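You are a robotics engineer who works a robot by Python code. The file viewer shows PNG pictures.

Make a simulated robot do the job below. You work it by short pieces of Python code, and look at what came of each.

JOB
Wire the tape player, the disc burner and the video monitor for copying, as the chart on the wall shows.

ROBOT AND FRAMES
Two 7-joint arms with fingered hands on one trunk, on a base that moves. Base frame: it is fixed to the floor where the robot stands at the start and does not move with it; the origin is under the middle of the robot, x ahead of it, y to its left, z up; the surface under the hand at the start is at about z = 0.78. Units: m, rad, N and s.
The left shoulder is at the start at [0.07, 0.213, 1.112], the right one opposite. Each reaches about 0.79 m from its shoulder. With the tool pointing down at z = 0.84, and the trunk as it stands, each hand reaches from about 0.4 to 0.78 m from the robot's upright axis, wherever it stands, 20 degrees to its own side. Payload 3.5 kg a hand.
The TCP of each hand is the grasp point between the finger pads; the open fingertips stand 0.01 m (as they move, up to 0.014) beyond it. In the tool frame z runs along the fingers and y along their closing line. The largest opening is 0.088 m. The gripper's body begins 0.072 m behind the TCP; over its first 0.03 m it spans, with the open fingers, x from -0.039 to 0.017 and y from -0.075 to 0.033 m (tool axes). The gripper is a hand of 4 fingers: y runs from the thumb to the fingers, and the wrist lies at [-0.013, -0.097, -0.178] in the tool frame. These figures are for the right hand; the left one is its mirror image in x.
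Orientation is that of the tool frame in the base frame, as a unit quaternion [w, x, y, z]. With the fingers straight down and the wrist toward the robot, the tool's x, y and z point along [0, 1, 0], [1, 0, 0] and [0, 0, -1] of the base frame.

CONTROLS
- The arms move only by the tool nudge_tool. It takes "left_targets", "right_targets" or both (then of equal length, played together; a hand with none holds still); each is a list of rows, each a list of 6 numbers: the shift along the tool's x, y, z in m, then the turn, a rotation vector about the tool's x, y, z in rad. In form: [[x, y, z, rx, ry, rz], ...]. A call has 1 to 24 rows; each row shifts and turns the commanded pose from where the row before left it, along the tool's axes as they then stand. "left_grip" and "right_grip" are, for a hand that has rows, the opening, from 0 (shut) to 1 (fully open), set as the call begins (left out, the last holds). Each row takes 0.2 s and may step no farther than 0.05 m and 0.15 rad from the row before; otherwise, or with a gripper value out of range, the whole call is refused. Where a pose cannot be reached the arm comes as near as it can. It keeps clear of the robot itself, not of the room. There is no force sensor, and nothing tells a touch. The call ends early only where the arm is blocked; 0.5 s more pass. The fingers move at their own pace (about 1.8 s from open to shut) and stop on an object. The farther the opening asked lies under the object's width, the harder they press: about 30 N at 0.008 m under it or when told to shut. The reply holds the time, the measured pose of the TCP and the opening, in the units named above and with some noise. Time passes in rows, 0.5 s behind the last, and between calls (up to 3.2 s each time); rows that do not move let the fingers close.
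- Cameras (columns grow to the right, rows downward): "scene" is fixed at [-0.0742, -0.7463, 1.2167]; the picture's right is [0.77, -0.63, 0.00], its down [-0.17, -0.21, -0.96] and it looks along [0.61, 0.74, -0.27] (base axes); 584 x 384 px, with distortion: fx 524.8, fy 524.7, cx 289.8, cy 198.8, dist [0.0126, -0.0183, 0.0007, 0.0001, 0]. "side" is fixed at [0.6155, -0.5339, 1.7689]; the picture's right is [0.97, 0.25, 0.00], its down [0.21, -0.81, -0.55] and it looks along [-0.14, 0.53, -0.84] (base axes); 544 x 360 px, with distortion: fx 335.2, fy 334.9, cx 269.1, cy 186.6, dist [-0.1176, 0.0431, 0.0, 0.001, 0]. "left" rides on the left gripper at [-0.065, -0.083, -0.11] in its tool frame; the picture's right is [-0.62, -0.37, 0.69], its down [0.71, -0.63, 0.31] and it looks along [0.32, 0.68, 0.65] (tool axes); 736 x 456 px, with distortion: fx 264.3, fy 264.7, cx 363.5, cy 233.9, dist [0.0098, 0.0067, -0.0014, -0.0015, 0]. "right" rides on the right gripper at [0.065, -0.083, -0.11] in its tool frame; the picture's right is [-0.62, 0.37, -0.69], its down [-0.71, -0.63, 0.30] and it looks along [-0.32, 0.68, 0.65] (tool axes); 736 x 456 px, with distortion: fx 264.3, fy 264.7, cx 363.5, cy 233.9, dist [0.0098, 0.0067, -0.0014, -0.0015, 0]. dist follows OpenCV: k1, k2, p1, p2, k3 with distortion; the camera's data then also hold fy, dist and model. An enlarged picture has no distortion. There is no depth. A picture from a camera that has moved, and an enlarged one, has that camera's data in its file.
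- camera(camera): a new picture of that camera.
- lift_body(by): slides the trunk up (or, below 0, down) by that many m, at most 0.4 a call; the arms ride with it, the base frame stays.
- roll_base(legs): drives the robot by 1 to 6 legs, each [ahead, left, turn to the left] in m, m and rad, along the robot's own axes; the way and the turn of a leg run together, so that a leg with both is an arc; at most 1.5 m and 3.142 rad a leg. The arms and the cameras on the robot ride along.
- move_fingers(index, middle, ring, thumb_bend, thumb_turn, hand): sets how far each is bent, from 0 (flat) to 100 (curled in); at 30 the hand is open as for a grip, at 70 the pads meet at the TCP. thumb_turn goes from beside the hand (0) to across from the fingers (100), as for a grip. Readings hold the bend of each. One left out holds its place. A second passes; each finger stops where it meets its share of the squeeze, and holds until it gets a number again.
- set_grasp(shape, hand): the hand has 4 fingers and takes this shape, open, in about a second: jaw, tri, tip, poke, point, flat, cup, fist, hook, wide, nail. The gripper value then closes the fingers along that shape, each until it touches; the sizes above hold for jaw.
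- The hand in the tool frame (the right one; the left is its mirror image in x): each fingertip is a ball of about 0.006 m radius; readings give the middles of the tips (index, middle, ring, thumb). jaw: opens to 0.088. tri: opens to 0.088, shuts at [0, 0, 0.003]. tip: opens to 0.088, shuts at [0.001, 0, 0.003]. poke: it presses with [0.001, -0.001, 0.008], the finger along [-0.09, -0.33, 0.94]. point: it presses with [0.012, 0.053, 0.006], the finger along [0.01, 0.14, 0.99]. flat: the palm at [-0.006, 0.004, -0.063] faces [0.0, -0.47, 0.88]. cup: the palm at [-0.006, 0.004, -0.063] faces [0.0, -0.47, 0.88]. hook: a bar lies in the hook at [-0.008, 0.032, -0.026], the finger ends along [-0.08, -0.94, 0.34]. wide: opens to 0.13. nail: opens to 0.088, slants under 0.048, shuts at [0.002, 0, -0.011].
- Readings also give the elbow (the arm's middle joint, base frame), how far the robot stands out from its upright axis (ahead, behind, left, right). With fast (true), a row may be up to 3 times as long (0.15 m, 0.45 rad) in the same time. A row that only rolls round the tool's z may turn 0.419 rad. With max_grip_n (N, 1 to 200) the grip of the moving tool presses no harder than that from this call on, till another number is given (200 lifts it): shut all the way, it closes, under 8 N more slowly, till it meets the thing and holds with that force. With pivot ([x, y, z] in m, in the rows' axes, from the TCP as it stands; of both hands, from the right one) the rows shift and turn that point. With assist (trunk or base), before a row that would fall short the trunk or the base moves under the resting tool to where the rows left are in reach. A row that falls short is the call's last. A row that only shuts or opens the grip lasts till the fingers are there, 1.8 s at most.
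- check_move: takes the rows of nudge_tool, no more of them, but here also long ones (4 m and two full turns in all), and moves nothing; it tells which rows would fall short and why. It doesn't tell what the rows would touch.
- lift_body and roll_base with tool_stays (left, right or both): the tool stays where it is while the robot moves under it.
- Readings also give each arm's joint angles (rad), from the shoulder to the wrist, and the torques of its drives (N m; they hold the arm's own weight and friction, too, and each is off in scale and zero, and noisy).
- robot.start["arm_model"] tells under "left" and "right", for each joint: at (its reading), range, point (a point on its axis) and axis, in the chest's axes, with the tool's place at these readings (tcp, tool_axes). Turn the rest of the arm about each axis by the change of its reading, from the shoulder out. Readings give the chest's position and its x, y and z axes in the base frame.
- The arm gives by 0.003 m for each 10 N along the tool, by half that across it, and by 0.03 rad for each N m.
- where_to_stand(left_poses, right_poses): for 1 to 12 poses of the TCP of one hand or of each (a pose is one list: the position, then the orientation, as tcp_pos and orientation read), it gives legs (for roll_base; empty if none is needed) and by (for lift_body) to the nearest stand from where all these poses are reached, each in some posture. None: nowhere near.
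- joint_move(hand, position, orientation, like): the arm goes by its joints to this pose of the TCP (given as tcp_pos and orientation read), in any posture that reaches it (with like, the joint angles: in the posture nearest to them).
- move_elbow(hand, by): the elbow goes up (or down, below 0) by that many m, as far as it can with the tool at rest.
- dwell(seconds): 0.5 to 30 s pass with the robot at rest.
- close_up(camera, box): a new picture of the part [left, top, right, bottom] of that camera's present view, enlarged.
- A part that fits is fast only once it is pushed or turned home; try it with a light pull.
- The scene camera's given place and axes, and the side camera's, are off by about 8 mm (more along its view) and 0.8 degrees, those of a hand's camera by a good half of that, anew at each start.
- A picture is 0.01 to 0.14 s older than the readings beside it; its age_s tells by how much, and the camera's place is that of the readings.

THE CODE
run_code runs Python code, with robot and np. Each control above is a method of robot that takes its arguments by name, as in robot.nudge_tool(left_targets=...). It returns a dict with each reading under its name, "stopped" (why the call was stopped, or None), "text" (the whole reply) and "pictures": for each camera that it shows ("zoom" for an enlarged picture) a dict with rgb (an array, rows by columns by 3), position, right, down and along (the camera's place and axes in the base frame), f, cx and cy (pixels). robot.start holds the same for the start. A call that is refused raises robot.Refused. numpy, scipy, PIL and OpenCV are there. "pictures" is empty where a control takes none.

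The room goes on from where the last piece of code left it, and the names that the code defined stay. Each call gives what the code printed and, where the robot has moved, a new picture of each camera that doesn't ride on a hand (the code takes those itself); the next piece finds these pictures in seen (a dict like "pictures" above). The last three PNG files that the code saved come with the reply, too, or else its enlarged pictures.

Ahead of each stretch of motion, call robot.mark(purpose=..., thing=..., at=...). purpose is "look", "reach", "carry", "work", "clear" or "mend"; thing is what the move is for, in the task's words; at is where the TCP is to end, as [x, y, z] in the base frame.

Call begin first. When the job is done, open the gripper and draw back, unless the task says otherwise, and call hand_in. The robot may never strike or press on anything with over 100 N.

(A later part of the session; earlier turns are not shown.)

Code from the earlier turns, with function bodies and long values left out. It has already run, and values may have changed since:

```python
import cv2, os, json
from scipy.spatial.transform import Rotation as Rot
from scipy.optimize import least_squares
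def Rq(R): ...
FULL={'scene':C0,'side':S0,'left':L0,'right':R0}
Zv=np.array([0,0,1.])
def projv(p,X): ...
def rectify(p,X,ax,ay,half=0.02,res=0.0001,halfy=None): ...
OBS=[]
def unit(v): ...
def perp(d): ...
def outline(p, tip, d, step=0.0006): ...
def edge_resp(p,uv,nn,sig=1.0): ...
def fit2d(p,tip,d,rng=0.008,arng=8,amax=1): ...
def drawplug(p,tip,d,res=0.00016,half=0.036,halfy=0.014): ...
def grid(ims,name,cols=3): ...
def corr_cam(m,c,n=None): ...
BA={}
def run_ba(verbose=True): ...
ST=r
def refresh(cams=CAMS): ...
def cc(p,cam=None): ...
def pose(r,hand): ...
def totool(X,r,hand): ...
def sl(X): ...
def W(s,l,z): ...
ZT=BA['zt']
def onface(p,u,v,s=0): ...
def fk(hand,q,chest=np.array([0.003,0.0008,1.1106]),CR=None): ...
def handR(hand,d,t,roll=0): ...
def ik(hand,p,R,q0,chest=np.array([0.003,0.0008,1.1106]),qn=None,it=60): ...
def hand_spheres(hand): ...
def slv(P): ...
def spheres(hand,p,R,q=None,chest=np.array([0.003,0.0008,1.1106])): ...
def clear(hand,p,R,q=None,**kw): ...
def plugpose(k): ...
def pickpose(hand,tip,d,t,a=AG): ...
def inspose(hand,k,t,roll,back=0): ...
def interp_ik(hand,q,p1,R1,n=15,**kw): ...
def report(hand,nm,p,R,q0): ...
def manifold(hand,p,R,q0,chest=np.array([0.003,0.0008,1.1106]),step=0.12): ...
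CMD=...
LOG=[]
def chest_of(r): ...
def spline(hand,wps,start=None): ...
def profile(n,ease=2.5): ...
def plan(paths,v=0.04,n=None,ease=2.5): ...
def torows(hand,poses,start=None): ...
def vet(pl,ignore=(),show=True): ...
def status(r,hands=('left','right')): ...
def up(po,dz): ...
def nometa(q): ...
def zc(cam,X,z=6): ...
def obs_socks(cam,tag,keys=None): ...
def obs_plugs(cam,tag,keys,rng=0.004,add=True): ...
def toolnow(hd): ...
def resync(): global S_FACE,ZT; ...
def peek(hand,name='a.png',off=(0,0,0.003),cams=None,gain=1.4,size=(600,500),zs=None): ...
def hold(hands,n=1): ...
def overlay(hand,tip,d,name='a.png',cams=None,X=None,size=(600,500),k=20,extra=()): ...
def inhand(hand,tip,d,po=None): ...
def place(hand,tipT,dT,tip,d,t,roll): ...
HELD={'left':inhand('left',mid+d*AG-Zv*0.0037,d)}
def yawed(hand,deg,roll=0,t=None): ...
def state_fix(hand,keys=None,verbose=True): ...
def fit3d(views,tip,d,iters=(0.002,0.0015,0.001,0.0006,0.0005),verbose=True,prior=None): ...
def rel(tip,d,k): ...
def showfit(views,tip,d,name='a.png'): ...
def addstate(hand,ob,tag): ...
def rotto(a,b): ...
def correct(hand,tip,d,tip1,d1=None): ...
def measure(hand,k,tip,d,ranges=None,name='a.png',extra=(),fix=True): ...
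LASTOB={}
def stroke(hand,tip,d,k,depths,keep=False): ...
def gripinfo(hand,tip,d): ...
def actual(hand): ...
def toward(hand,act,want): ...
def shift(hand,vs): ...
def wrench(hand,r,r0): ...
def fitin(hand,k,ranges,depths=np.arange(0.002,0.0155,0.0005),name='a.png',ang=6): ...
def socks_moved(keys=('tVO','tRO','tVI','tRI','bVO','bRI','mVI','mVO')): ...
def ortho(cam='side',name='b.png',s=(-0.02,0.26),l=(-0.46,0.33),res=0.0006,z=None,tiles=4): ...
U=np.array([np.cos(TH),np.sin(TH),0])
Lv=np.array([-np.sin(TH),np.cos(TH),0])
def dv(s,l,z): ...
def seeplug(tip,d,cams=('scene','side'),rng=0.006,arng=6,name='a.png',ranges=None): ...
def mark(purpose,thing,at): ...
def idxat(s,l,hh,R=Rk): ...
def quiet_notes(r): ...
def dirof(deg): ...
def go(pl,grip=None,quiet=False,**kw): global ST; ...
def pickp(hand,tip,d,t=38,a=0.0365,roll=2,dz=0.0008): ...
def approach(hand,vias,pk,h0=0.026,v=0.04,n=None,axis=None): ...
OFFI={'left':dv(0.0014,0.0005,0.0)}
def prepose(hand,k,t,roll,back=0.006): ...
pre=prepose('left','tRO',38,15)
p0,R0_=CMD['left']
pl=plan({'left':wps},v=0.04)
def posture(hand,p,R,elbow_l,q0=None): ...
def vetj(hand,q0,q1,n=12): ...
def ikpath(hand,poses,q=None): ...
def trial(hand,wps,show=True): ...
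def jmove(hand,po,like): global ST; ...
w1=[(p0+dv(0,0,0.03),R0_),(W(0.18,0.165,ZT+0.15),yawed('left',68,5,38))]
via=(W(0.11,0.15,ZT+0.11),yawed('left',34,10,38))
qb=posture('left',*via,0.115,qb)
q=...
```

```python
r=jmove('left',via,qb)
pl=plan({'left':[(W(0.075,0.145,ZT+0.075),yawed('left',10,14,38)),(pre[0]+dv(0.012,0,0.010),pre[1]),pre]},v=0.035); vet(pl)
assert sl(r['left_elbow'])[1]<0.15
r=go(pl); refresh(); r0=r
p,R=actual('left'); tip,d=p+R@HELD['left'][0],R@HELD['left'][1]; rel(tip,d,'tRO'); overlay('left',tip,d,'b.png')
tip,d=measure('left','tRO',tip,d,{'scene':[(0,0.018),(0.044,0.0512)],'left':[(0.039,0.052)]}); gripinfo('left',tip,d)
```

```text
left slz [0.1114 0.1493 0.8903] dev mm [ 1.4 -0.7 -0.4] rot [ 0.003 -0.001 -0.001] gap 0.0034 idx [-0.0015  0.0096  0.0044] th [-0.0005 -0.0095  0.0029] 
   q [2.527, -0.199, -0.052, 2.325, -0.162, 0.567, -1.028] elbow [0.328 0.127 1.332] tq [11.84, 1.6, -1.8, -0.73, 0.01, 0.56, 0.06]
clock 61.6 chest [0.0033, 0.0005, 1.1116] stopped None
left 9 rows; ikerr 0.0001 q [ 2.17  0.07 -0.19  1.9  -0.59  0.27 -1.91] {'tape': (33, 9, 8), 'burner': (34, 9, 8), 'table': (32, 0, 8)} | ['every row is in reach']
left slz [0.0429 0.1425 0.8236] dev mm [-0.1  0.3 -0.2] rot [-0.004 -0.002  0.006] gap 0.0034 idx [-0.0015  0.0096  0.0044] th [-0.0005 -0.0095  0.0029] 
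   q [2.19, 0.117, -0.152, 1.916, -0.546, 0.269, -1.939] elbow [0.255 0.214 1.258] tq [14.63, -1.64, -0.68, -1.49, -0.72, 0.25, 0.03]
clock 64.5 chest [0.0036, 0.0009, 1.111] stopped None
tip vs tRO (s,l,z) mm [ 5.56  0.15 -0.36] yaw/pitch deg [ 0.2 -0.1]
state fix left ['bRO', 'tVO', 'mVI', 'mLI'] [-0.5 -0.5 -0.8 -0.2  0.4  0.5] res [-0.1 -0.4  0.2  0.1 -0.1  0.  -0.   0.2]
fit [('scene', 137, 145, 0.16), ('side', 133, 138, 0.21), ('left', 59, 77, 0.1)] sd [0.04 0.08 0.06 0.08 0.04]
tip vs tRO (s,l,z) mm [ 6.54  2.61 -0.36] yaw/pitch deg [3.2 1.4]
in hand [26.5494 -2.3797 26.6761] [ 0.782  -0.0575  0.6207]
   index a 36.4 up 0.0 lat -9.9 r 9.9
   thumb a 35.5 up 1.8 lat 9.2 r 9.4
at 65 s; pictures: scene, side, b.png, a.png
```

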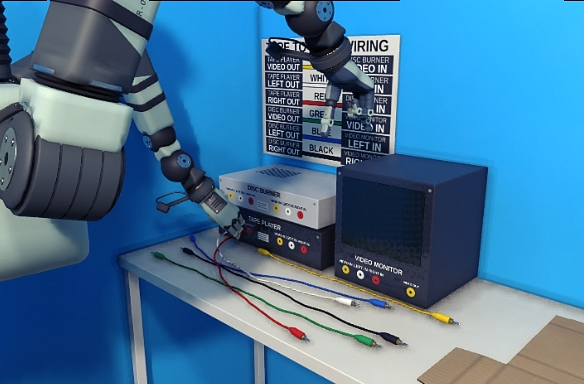

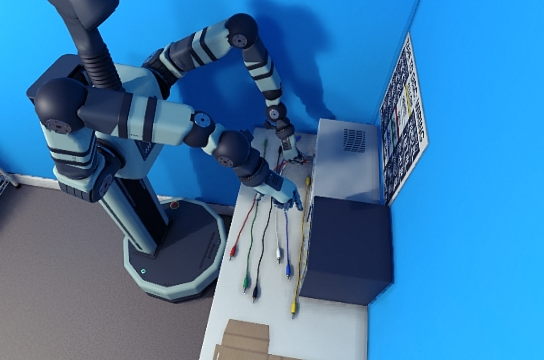

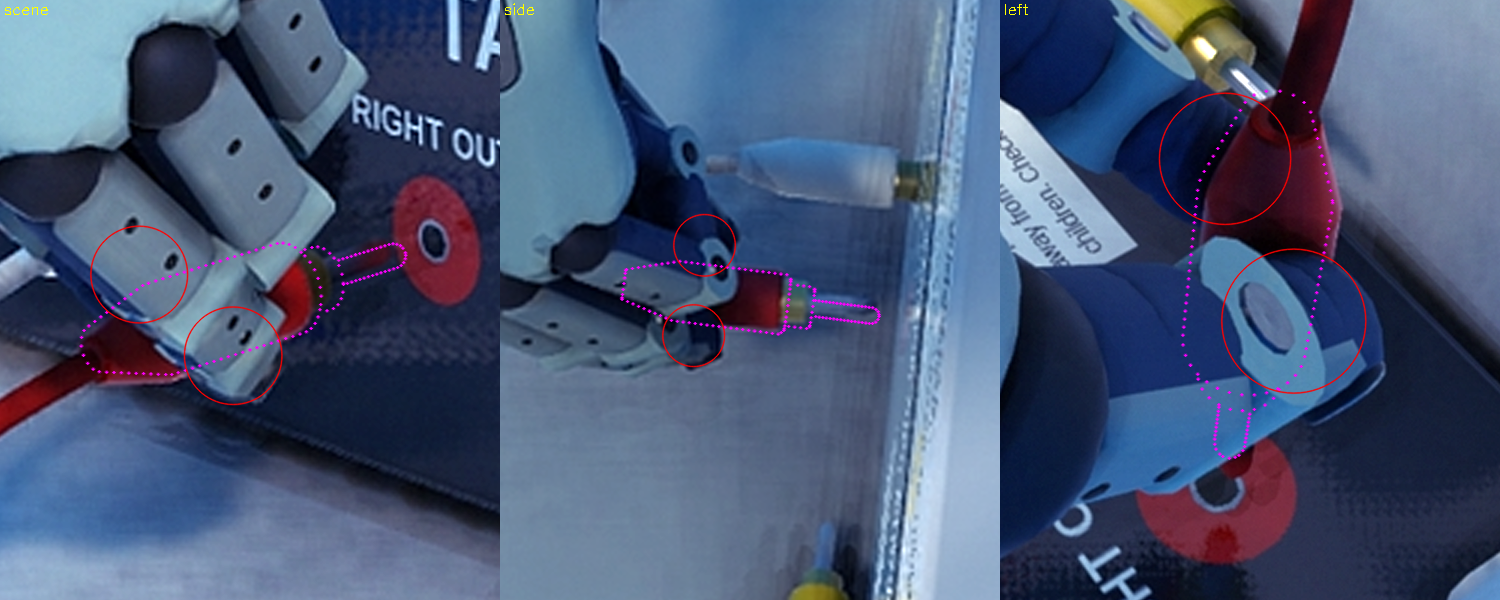

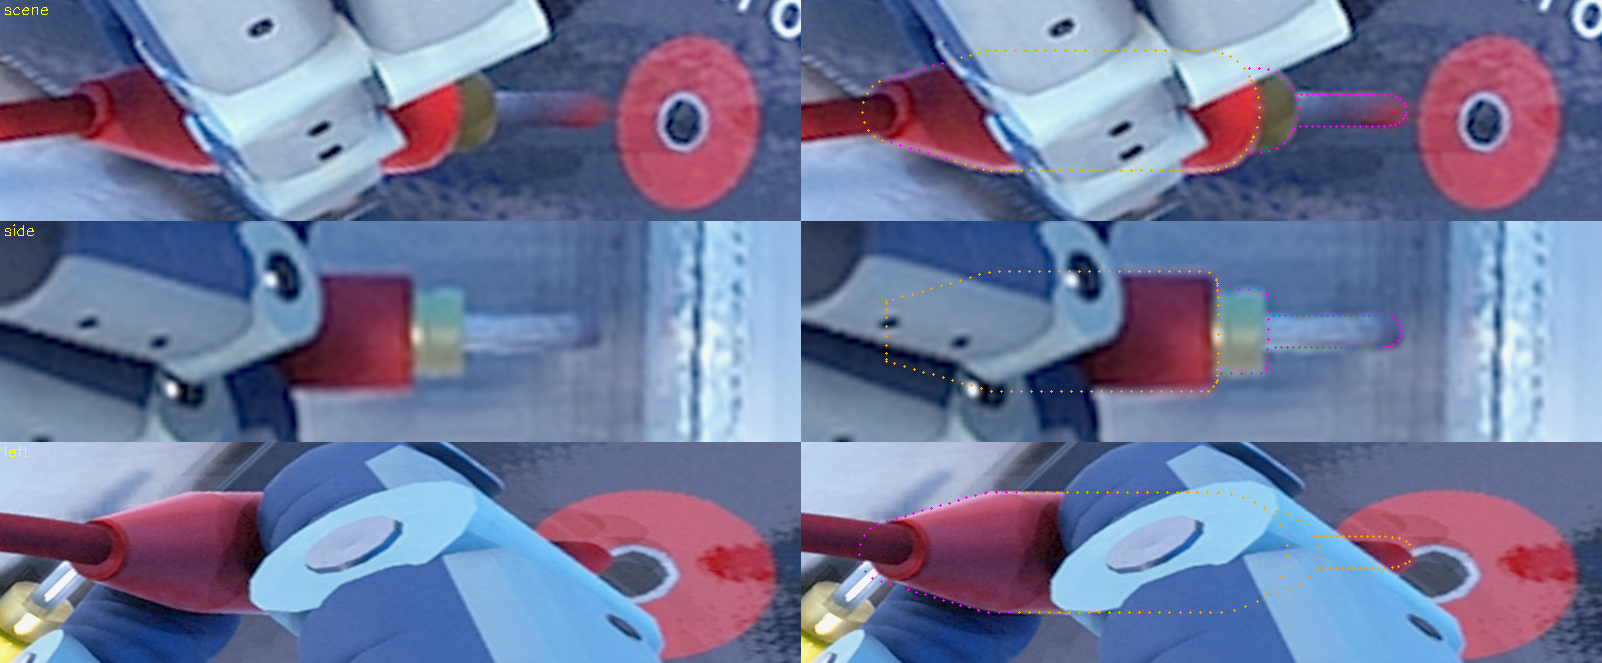

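```python
addstate('left',LASTOB['left'],'L6')
K='tRO'; S=BA['sock'][K]; tgt=S-U*0.0015
RGP={'scene':[(0,0.024),(0.044,0.0512)],'side':[(0,0.025)],'left':[(0.039,0.052)]}
r=go(plan({'left':[correct('left',tip,d,tgt)]},v=0.008,n=3)); refresh(); r0=r
tip,d=measure('left',K,tgt,U,RGP); gripinfo('left',tip,d)
```

```text
left slz [0.0364 0.1409 0.8255] dev mm [-1.6 -0.8  0.4] rot [-0.005 -0.001 -0.001] gap 0.0034 idx [-0.0015  0.0096  0.0044] th [-0.0005 -0.0095  0.0029] 
   q [2.183, 0.126, -0.162, 1.861, -0.574, 0.175, -1.965] elbow [0.255 0.218 1.258] tq [14.49, -1.3, -1.0, -1.59, -0.96, 0.21, -0.05]
clock 65.4 chest [0.0037, 0.001, 1.111] stopped None
state fix left ['bRO', 'tVO', 'mVI', 'mLI'] [ 0.3 -0.6 -0.4 -0.3  0.1  0.3] res [ 0.1 -0.2 -0.1  0.   0.1 -0.1 -0.1  0.2]
fit [('scene', 177, 211, 0.17), ('side', 180, 198, 0.18), ('left', 61, 75, 0.12)] sd [0.03 0.07 0.06 0.07 0.05]
tip vs tRO (s,l,z) mm [ 0.81 -2.01  1.37] yaw/pitch deg [-2.5  1.2]
in hand [26.8868 -1.1829 25.4125] [ 0.7998 -0.0225  0.5998]
   index a 35.6 up -0.2 lat -10.0 r 10.0
   thumb a 35.2 up 1.6 lat 9.1 r 9.2
at 65 s; pictures: scene, side, a.png
```

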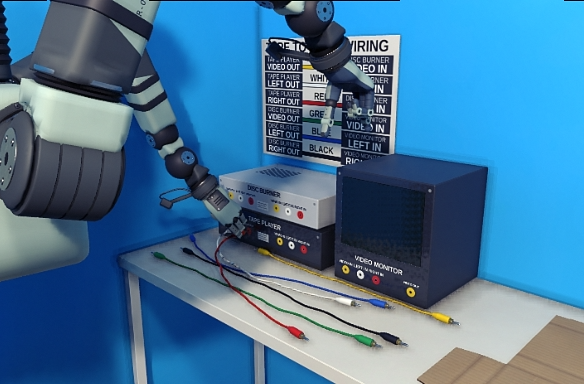

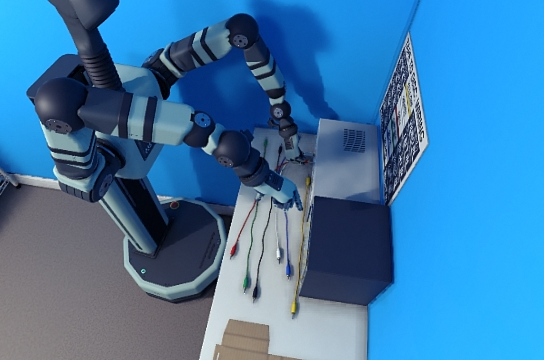

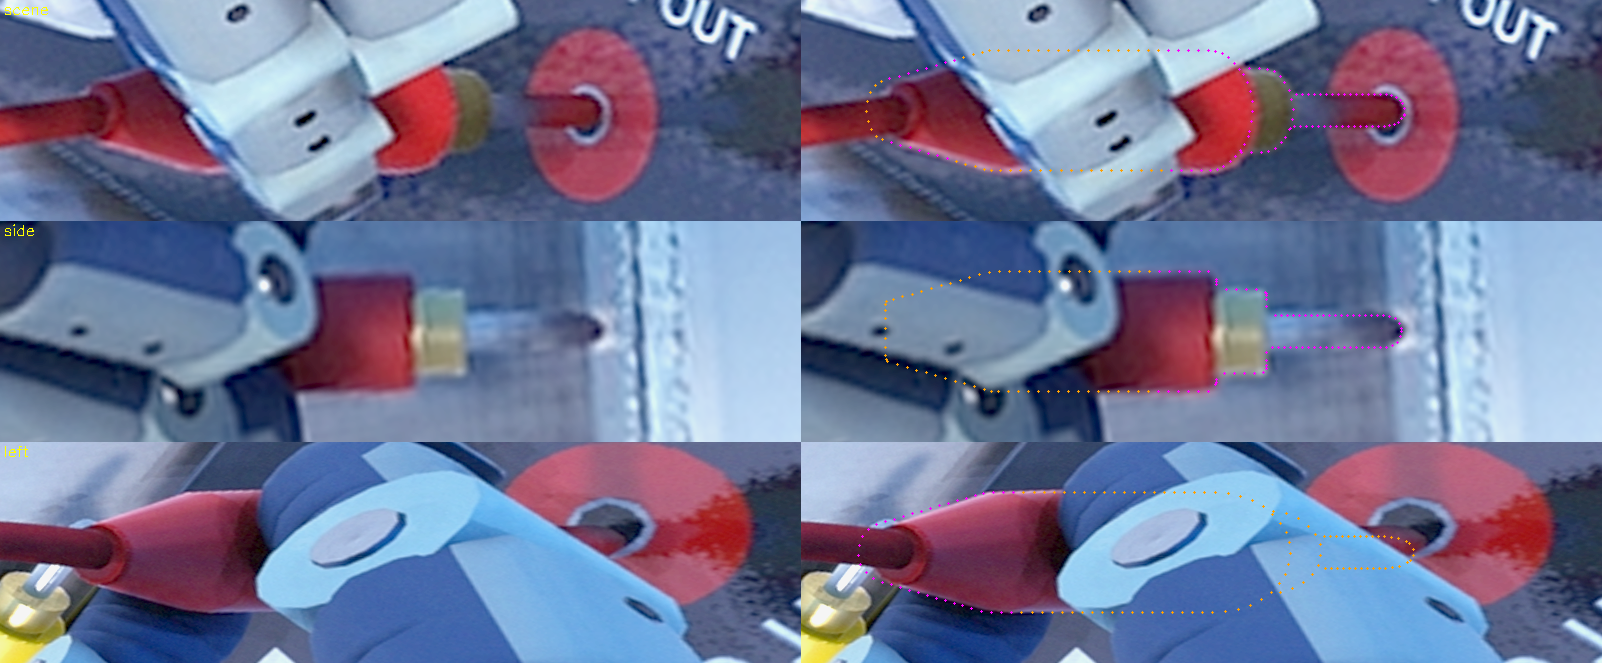

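```python
def selO(O,q,tip,d,ar):
    s=unit(np.cross(d,q['position']-(tip-d*0.02))); side=O[:,1:4]@s
    return np.any([(O[:,0]>=x[0])&(O[:,0]<=x[1])&((side*x[2]>-0.0003) if len(x)>2 else True) for x in ar],0)
def fit3d(views,tip,d,iters=(0.002,0.0015,0.001,0.0006,0.0005),verbose=True,prior=None):
    tip=np.array(tip,float); d=unit(d)
    for rng in iters:
        M=[]
        for q,ar,wt in views:
            O=outline(q,tip,d,0.0004); O=O[selO(O,q,tip,d,ar)]
            if len(O)==0: continue
            mmpx=q['f']/((tip-q['position'])@q['along']); k=max(rng*mmpx,1.5); s=np.linspace(-k,k,41); sig=1.0 if mmpx<5000 else 1.5
            uv=O[:,None,4:6]+O[:,None,6:8]*s[None,:,None]; e=edge_resp(q,uv,O[:,None,6:8],sig)
            e2=np.sqrt(e)*np.exp(-0.5*(s/(k*1.1))**2); i=np.clip(e2.argmax(1),1,39); ar_=np.arange(len(O))
            for _ in range(4): i=np.clip(i+(e[ar_,i+1]>e[ar_,i]).astype(int)-(e[ar_,i-1]>e[ar_,i]).astype(int),1,39)
            ok=(i>1)&(i<39)&(e[ar_,i]>1.0); w=np.minimum(1,e[ar_,i]/4)**0.5*ok*wt
            M.append((q,O,uv[ar_,i],w,mmpx))
        e1,e2_=perp(d)
        def mk(v): return tip+v[:3]*1e-3,unit(d+(e1*v[3]+e2_*v[4])/30)
        def res(v,split=False):
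            t,dd=mk(v); r=[((projv(q,t-O[:,:1]*dd+O[:,1:4])-uv)*O[:,6:8]).sum(1)/m*1000*w/0.15 for q,O,uv,w,m in M]
            return r if split else np.concatenate(r+[v*0.3])
        so=least_squares(res,np.zeros(5),loss='cauchy',f_scale=max(1,rng*1500)); rr=res(so.x,True); tip,d=mk(so.x)
    sd=np.sqrt(np.diag(np.linalg.inv(so.jac.T@so.jac)))
    if verbose: print('fit',[(q['cam'],int((w>0).sum()),len(w),round(float(np.median(np.abs(r[w>0]/w[w>0])))*0.15,2) if (w>0).any() else None) for (q,O,uv,w,m),r in zip(M,rr)],'sd',sd.round(2))
    return tip,d
def showfit(views,tip,d,name='a.png'):
    ims=[]
    for q,ar,wt in views:
        c=tip-d*0.020; s=unit(np.cross(d,q['position']-c)); res=0.0001; half,halfy=0.04,0.011
        im=rectify(q,c,d,s,half,res,halfy).astype(np.float32); im=(np.clip(im/max(np.percentile(im,99),60),0,1)**0.65*245).astype(np.uint8); raw=im.copy()
        O=outline(q,tip,d,0.001); n=np.cross(d,s); us=selO(O,q,tip,d,ar)
        for o,used in zip(O,us):
            P=tip-o[0]*d+o[1:4]; v=P-q['position']; Q=q['position']+v*((c-q['position'])@n)/(v@n)
            cv2.circle(im,(int(round(((Q-c)@d+half)/res)),int(round(((Q-c)@s+halfy)/res))),1,(0,255,0) if used else (255,160,0),-1)
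        ims+= [(raw,q['cam']),(im,'')]
    grid(ims,name,2)
def measure(hand,k,tip,d,ranges,name='a.png',wh=1.5,**kw):
    V=[]
    for cam,ar in ranges.items():
        if not ar: continue
        if cam in('left','right'):
            fx,ob,n=state_fix(cam); LASTOB[cam]=ob
            X=tip-d*0.028; f=cc(FULL[cam],cam); dist=(X-f['position'])@f['along']
            q=zc(cam,X,min(6,max(1.5,dist*24)))
            if q is not None: V.append((fx(q),ar,wh))
        else: V.append((zc(cam,tip-d*0.022),ar,1))
    tip,d=fit3d(V,tip,d,**kw)
    if k: rel(tip,d,k)
    showfit(V,tip,d,name); return tip,d
refresh()
RGP={'scene':[(0,0.018),(0.018,0.025,1),(0.044,0.0512)],'side':[(0,0.025)],'left':[(0.039,0.0505),(0,0.007,-1)]}
tip,d=measure('left',K,S-U*0.001-Lv*0.001+Zv*0.0007,U,RGP); gripinfo('left',tip,d)
```

```text
state fix left ['bRO', 'tVO', 'mVI', 'mLI'] [ 0.3 -0.6 -0.4 -0.3  0.1  0.3] res [ 0.1 -0.2 -0.1  0.   0.1 -0.1 -0.1  0.2]
fit [('scene', 195, 228, 0.15), ('side', 239, 249, 0.17), ('left', 93, 105, 0.16)] sd [0.02 0.04 0.03 0.04 0.04]
tip vs tRO (s,l,z) mm [ 0.82 -1.89  1.16] yaw/pitch deg [-2.5  0.8]
in hand [26.7253 -1.2412 25.5887] [ 0.7957 -0.0207  0.6054]
   index a 35.5 up -0.2 lat -10.1 r 10.1
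   thumb a 35.2 up 1.6 lat 9.0 r 9.1
at 65 s; pictures: a.png
```

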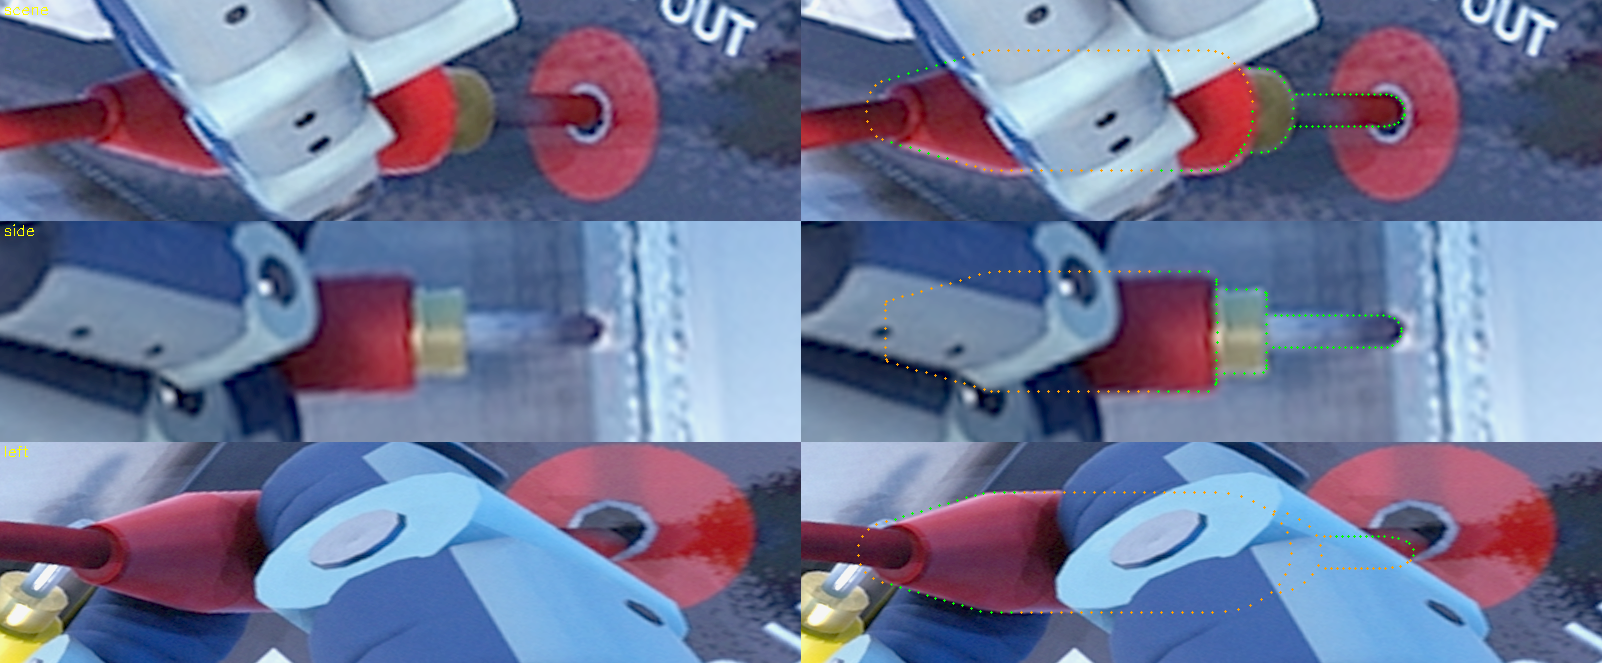

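```python
def sideseat(k,ranges=[(0.0137,0.05)],cam='side',add=True):
    S=BA['sock'][k]; t0=S+U*0.0137; q=zc(cam,t0-U*0.03); O=outline(q,t0,U,0.0004); O=O[selO(O,q,t0,U,ranges)]
    s=unit(np.cross(U,q['position']-S)); best=np.zeros(3)
    for r_,st,ar,ast in [(0.002,0.0002,4,1),(0.0003,0.00005,1,0.2)]:
        g=np.arange(-r_,r_+1e-9,st); G=np.stack(np.meshgrid(g,g,np.radians(np.arange(-ar,ar+1e-6,ast))),-1).reshape(-1,3)+best
        P=(t0-O[:,:1]*U+O[:,1:4])[None]+G[:,None,:1]*U+(G[:,None,1:2]-(O[None,:,:1]-0.009)*G[:,None,2:])*s
        e=np.sqrt(edge_resp(q,projv(q,P),O[None,:,6:8],1.0)).mean(1); best=G[e.argmax()]
    print(k,cam,'axial %.2f lateral %.2f mm, angle %.1f, score %.2f'%(best[0]*1000,best[1]*1000,np.degrees(best[2]),e.max()))
    tt=t0+best[0]*U+(best[1]+0.009*best[2])*s; dd=unit(U+s*best[2])
    return q,tt,dd,projv(q,S+best[0]*U+best[1]*s)
q,tt,dd,uv=sideseat('tLO'); showfit([(q,[(0.0137,0.05)],1)],tt,dd)
```

```text
tLO side axial -0.55 lateral 0.25 mm, angle -0.6, score 3.14
at 65 s; pictures: a.png
```

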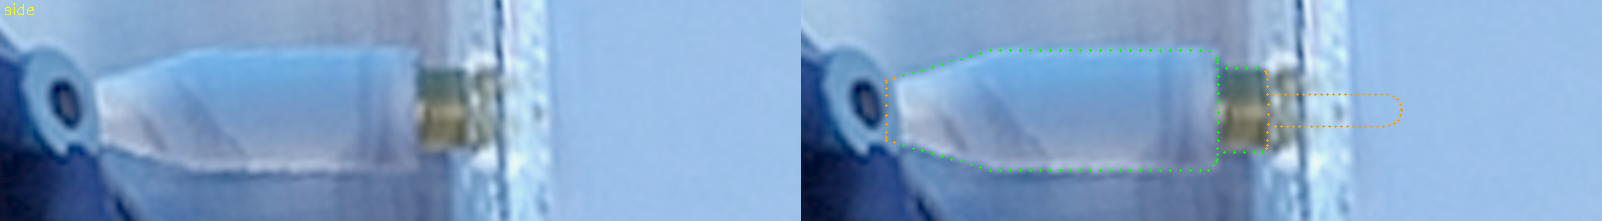

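```python
OBS.append(('side',nometa(q['raw']),'tLO',uv+(projv(q,BA['sock']['tLO']+U*0.0001)-projv(q,BA['sock']['tLO'])),0.15,'seat'))
addstate('left',LASTOB['left'],'L7'); run_ba(); resync(); S=BA['sock'][K]
tip,d=measure('left',K,S-U*0.0005-Lv*0.001+Zv*0.0007,U,RGP,iters=(0.001,0.0008,0.0006,0.0005)); gripinfo('left',tip,d)
```

```text
rms 0.42833221177163605 zt 0.7808083236796379 0.0006209248369876116 sp 0.036142151720625494
scene [  2.2033  -2.036  -11.6523   5.0705  -0.3571   3.8173] [2.3025 1.0475 2.1972 0.7992 1.9426 0.8511]
side [ -1.8123   0.7584  -1.3122   0.1265   3.387  -12.3628] [2.7463 2.5583 2.3154 2.1088 2.2953 2.1237]
left [-1.4868  3.0929  2.5278 -2.324  -7.2163 -6.2293] [0.4275 0.3837 0.6057 1.7061 1.1146 1.4111]
right [ 0.5703 -0.0521 -0.8586  0.0652  1.432   4.2599] [1.0862 0.9075 1.0005 2.2735 2.1095 2.2726]
b [0.5788 0.271  0.895  0.1099 0.1558] 6.2993983705305 [0.5065 0.3707 0.5959 1.9945 0.285 ]
t [0.5777 0.2808 0.8207 0.1099 0.1758] 6.294117426292751 [0.5312 0.3739 0.6032 1.9779 0.3167]
m [ 0.6173 -0.0787  0.8086  0.1102  0.1477] 6.313576084140175 [0.7549 0.6806 0.6125 2.189  0.2925]
[]
state fix left ['bRO', 'tVO', 'mVI', 'mLI'] [ 0.3 -0.4 -0.3 -0.2  0.   0.3] res [ 0.1 -0.1 -0.1  0.  -0.  -0.1 -0.1  0.2]
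fit [('scene', 203, 228, 0.14), ('side', 242, 249, 0.2), ('left', 103, 107, 0.11)] sd [0.02 0.03 0.03 0.04 0.04]
tip vs tRO (s,l,z) mm [ 0.4  -1.09  0.86] yaw/pitch deg [-1.2  0.5]
in hand [26.7117 -1.8432 26.2862] [ 0.7892 -0.0413  0.6128]
   index a 36.1 up -0.0 lat -10.0 r 10.0
   thumb a 35.5 up 1.8 lat 9.1 r 9.3
at 65 s; pictures: a.png
```

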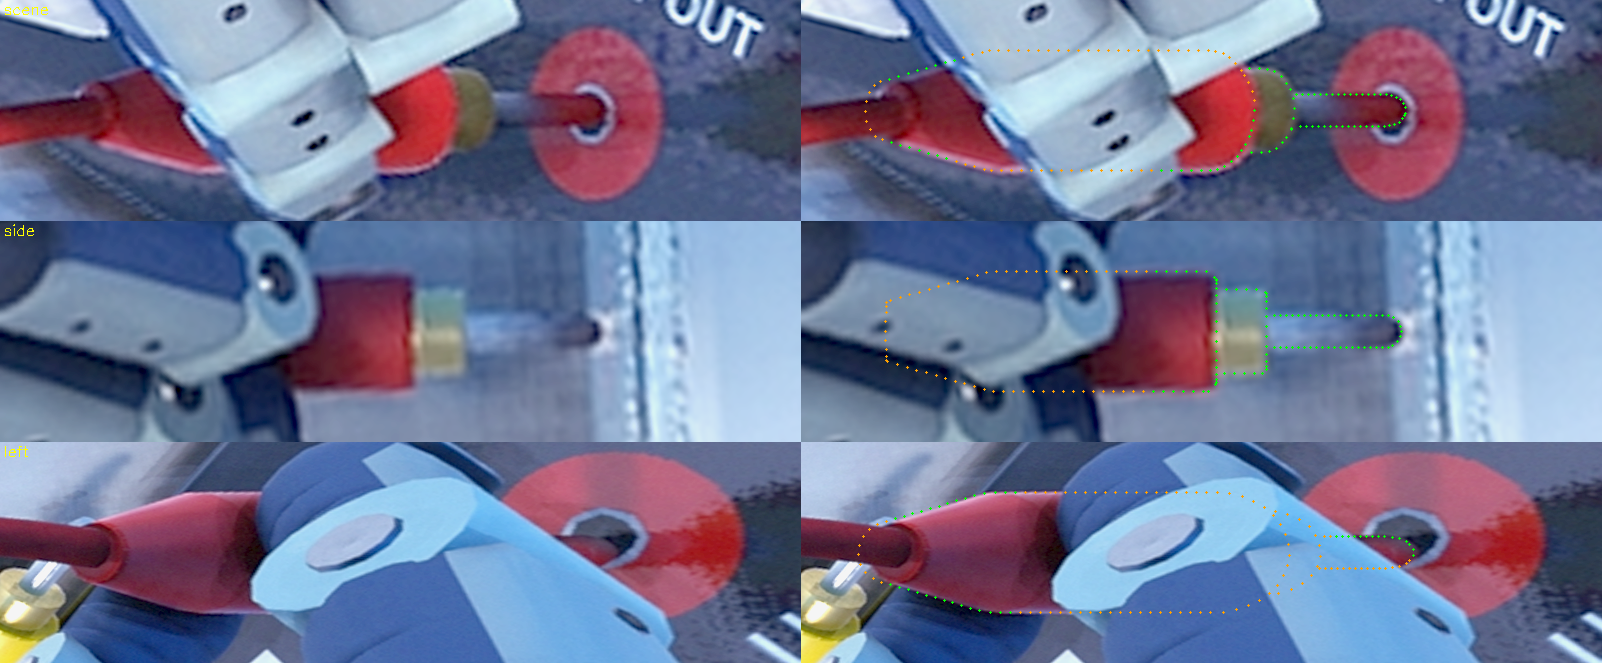

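```python
def fitin(hand,k,ranges,depths=np.arange(0.0,0.0155,0.0005),name='a.png',ang=5):
    S=BA['sock'][k]; V=[]; X=S-U*0.02
    for cam,ar in ranges.items():
        if not ar: continue
        if cam in('left','right'):
            fx,ob,n=state_fix(cam,verbose=False); LASTOB[cam]=ob; f=cc(FULL[cam],cam); dist=(X-f['position'])@f['along']; q=zc(cam,X,min(6,max(1.5,dist*24)))
            if q is not None: V.append((fx(q),ar,0.7))
        else: V.append((zc(cam,X),ar,1))
    t0=S+U*0.01; Os=[]
    for q,ar,w in V:
        O=outline(q,t0,U,0.0006); Os.append(O[selO(O,q,t0,U,ar)])
    best=(0.01,0,0)
    for dg,ag,sig in [(depths,np.arange(-ang,ang+.1,1.0),1.5),(None,np.arange(-1,1.1,0.25),1.0)]:
        if dg is None: dg=best[0]+np.arange(-0.0006,0.00061,0.0001)
        G=np.stack(np.meshgrid(dg,best[1]+ag,best[2]+ag,indexing='ij'),-1).reshape(-1,3)
        D=U+np.radians(G[:,1:2])*Lv+np.radians(G[:,2:])*Zv; D/=np.linalg.norm(D,axis=1,keepdims=True); Tp=S+D*G[:,:1]; sc=0
        for (q,ar,w),O in zip(V,Os):
            P=Tp[:,None]-O[None,:,:1]*D[:,None]+O[None,:,1:4]; vis=(O[None,:,0]>G[:,:1]+0.0005)
            e=np.sqrt(edge_resp(q,projv(q,P),O[None,:,6:8],sig if q['cam'] in('scene','side') else 2.0)); sc=sc+(e*vis).sum(1)/np.maximum(vis.sum(1),1)
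        i=sc.argmax(); best=G[i]
    print(k,'depth %.1f mm yaw %.1f pitch %.1f score %.2f'%(best[0]*1000,best[1],best[2],sc[i]/len(V)))
    showfit(V,Tp[i],D[i],name); return Tp[i],D[i]
RGI={'scene':[(0.0135,0.018),(0.018,0.025,1),(0.044,0.0512)],'side':[(0.0135,0.025)],'left':[(0.039,0.0505)]}
mark('work','red lead into tape player RIGHT OUT',CMD['left'][0]+U*0.014)
r=go(stroke('left',tip,d,K,[-0.0003,0.0005,0.003,0.0055,0.007],keep=True)); refresh(); print('force',wrench('left',r,r0))
tip,d=fitin('left',K,RGI); gripinfo('left',tip,d)
```

```text
left slz [0.0319 0.1432 0.8243] dev mm [1.2 0.4 0.1] rot [-0.006  0.001  0.001] gap 0.0026 idx [-0.0012  0.0095  0.0037] th [-0.0011 -0.0089  0.0028] 
   q [2.169, 0.129, -0.162, 1.829, -0.574, 0.155, -1.955] elbow [0.253 0.218 1.254] tq [15.95, -1.1, -1.05, -3.18, -0.72, 0.93, -0.09]
clock 66.9 chest [0.0029, 0.0008, 1.111] stopped None
force [ 3.9 -0.5 -0. ]
tRO depth 4.1 mm yaw 0.8 pitch 2.0 score 3.87
in hand [26.6162 -2.645  25.3664] [ 0.7981 -0.0836  0.5967]
   index a 36.1 up 0.7 lat -9.2 r 9.2
   thumb a 35.1 up 1.5 lat 9.2 r 9.3
at 67 s; pictures: scene, side, a.png
```

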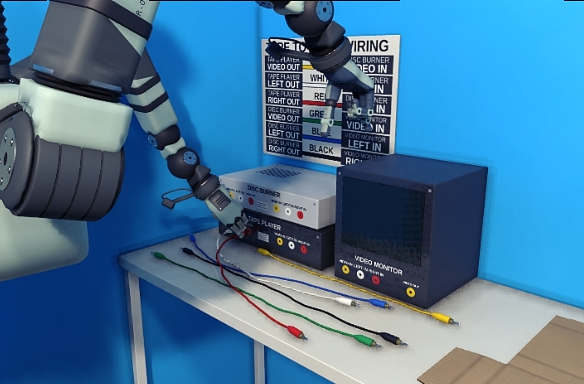

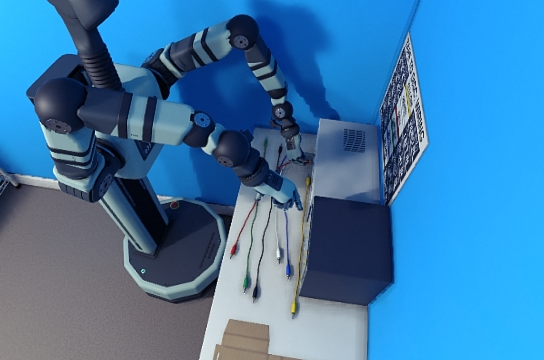

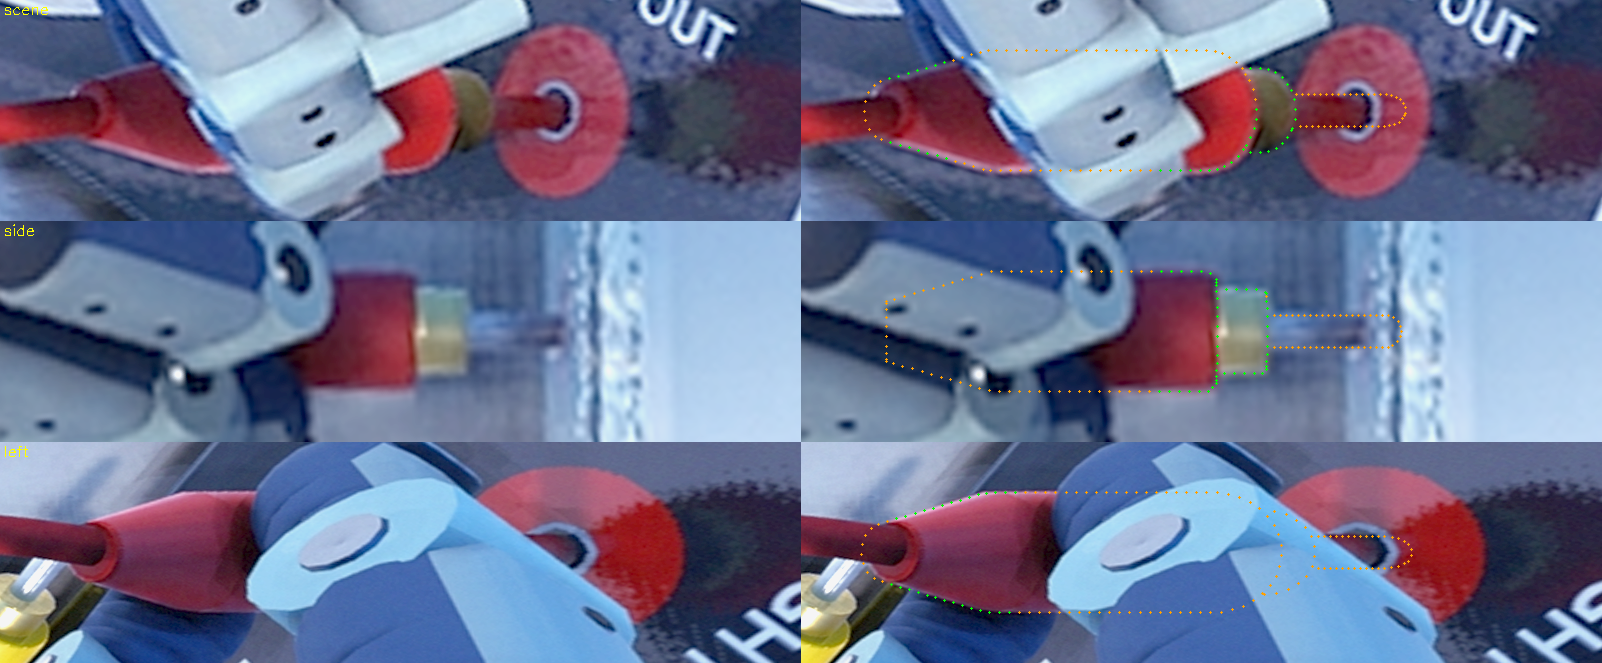

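```python
def pushrows(hand,total,zb=0.0005,lb=0.0,fr=(0.04,0.14,0.3,0.52,0.76,0.93,1.0)):
    return shift(hand,[(U*total+Zv*zb+Lv*lb)*f for f in fr])
r=go(pushrows('left',0.0183,0.0006,-0.0003),grip={'left':0.0},max_grip_n=30); refresh(); print('force',wrench('left',r,r0))
tip,d=fitin('left',K,RGI); gripinfo('left',tip,d)
```

```text
left slz [0.0228 0.1433 0.8249] dev mm [10.4  0.8  0.1] rot [-0.003  0.017 -0.006] gap 0.0032 idx [-0.0012  0.0095  0.0037] th [-0.0074 -0.006   0.0007] 
   q [2.149, 0.124, -0.155, 1.758, -0.564, 0.098, -1.916] elbow [0.251 0.219 1.248] tq [19.37, -0.96, -1.11, -9.29, -0.29, 3.49, -0.42]
clock 68.7 chest [-0.0007, -0.0008, 1.1112] stopped None
force [19.5  0.3  2.3]
tRO depth 7.8 mm yaw 6.0 pitch 4.5 score 3.22
in hand [21.6169 -3.7946 21.5738] [ 0.8044 -0.19    0.5629]
   index a 30.9 up 1.6 lat -7.6 r 7.7
   thumb a 34.7 up 0.5 lat 9.0 r 9.0
at 69 s; pictures: scene, side, a.png
```

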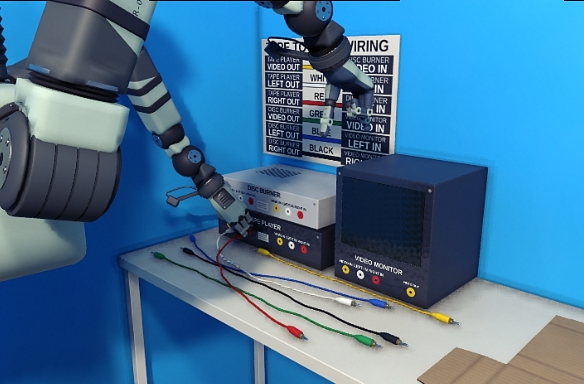

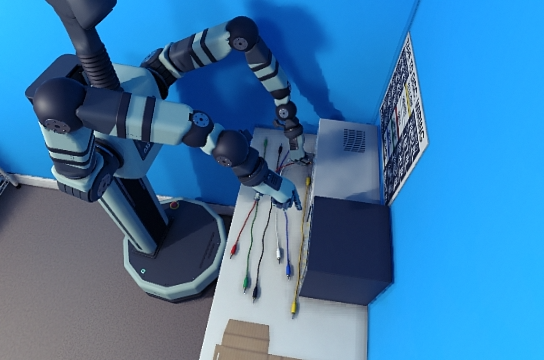

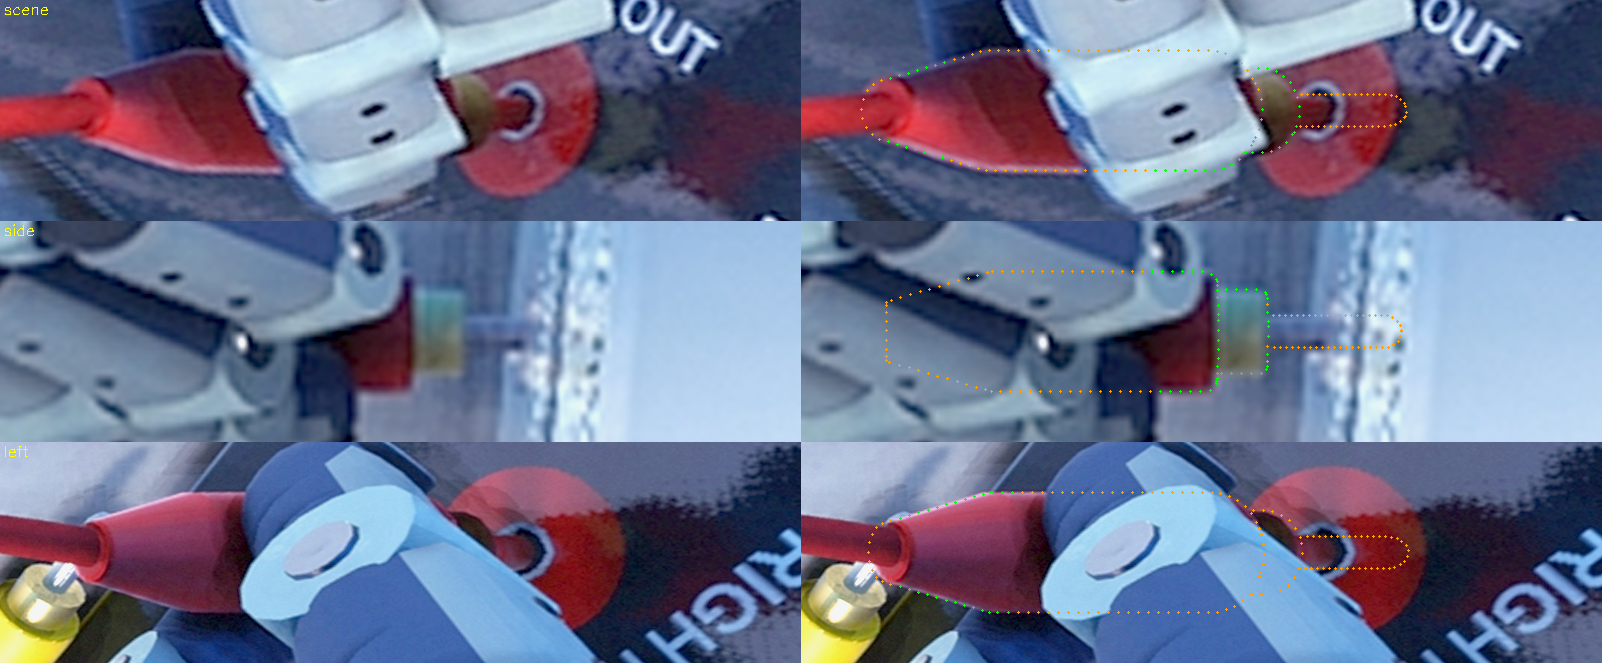

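```python
r=go(shift('left',[dv(0,0.0032,0.002)*f for f in (0.5,1,1)])); refresh(); print('force',wrench('left',r,r0))
tip,d=fitin('left',K,RGI,ang=7); gripinfo('left',tip,d)
```

```text
left slz [0.0142 0.1436 0.8309] dev mm [ 1.8 -2.1  4.1] rot [-0.003 -0.003 -0.003] gap 0.0036 idx [-0.0009  0.0037  0.0027] th [-0.0048 -0.002   0.0005] 
   q [2.157, 0.127, -0.157, 1.745, -0.567, 0.096, -1.915] elbow [0.251 0.219 1.251] tq [12.63, -0.7, -2.81, -1.42, 0.76, 0.43, -0.07]
clock 69.7 chest [0.0014, -0.0002, 1.1116] stopped None
force [ 4.5 -3.3  7.3]
tRO depth 7.8 mm yaw 1.8 pitch 6.2 score 3.07
in hand [10.3568 -0.5456 20.2488] [ 0.8314 -0.1197  0.5427]
   index a 19.4 up 8.5 lat -1.9 r 8.8
   thumb a 23.1 up 8.3 lat 4.3 r 9.3
at 70 s; pictures: scene, side, a.png
```

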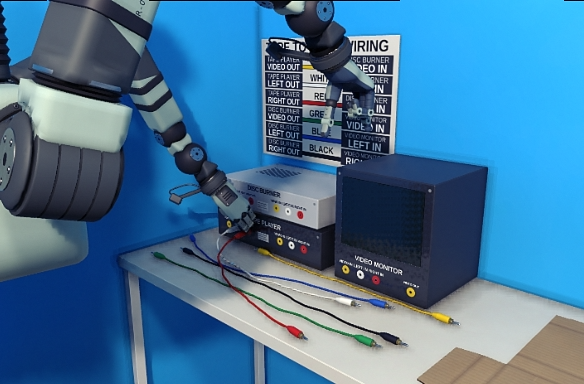

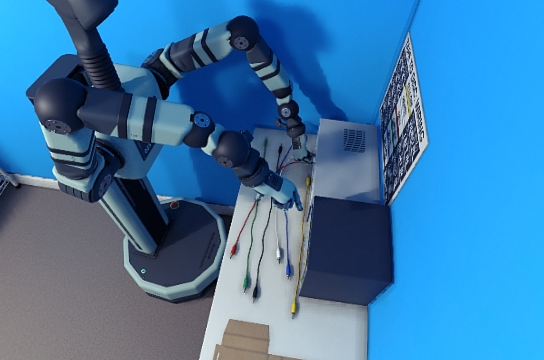

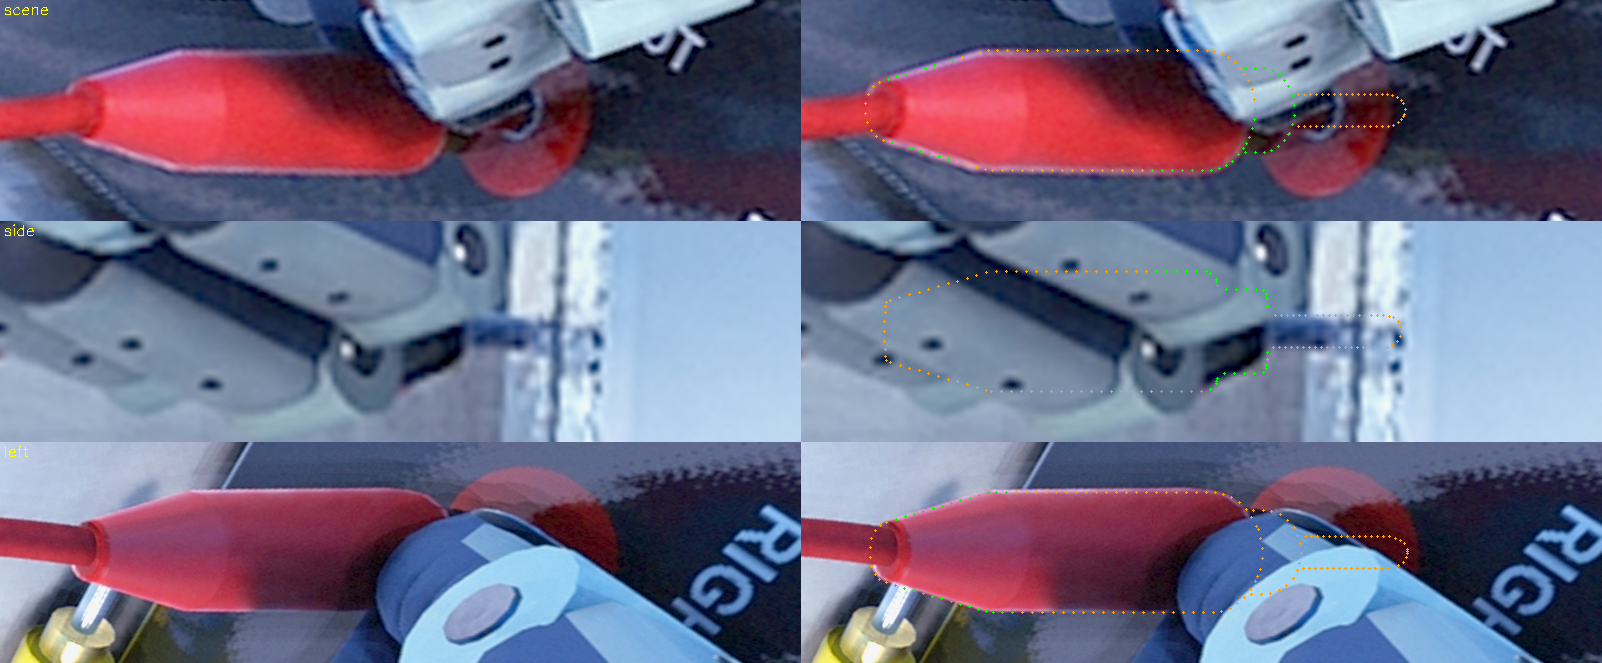

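```python
mark('mend','red lead in tape player RIGHT OUT',S-U*0.03)
R=handR('left',U,38,15); R=Rot.from_rotvec(Zv*np.radians(-6)).as_matrix()@R
PINC=np.array([-0.0003,-0.0005,0.003])
G=S+U*0.0076-U*0.0385-Zv*0.0003; tg=(G-R@PINC-dv(-0.0005,-0.0005,0.0),R); print(sl(tg[0]),sl(CMD['left'][0]))
pl={'left':hold(['left'],2)['left']+plan({'left':[tg]},v=0.008)['left']}
r=go(pl,grip={'left':0.2}); refresh(); r0=r
RGO={'scene':[(0.0135,0.018),(0.046,0.0512)],'side':[(0.0135,0.025)],'left':[(0.032,0.0505)]}
tip,d=fitin('left',K,RGO); gripinfo('left',tip,d)
```

```text
[0.0331 0.1432 0.8228] [0.0124 0.1457 0.8268]
left slz [0.0322 0.1424 0.8226] dev mm [-0.9 -0.8 -0.2] rot [-0.002  0.001  0.004] gap 0.0184 idx [0.0002 0.0148 0.003 ] th [ 0.0006 -0.015   0.0019] 
   q [2.162, 0.134, -0.175, 1.826, -0.604, 0.141, -1.997] elbow [0.251 0.22  1.25 ] tq [15.08, -1.86, -1.04, -1.58, -0.89, 0.2, -0.01]
clock 72.2 chest [0.0034, 0.0003, 1.1114] stopped None
tRO depth 7.2 mm yaw 1.2 pitch 3.0 score 3.48
in hand [30.4146 -4.3507 26.9305] [ 0.7937 -0.1312  0.594 ]
   index a 40.7 up 1.1 lat -13.9 r 14.0
   thumb a 37.1 up 2.2 lat 15.7 r 15.8
at 72 s; pictures: scene, side, a.png
```

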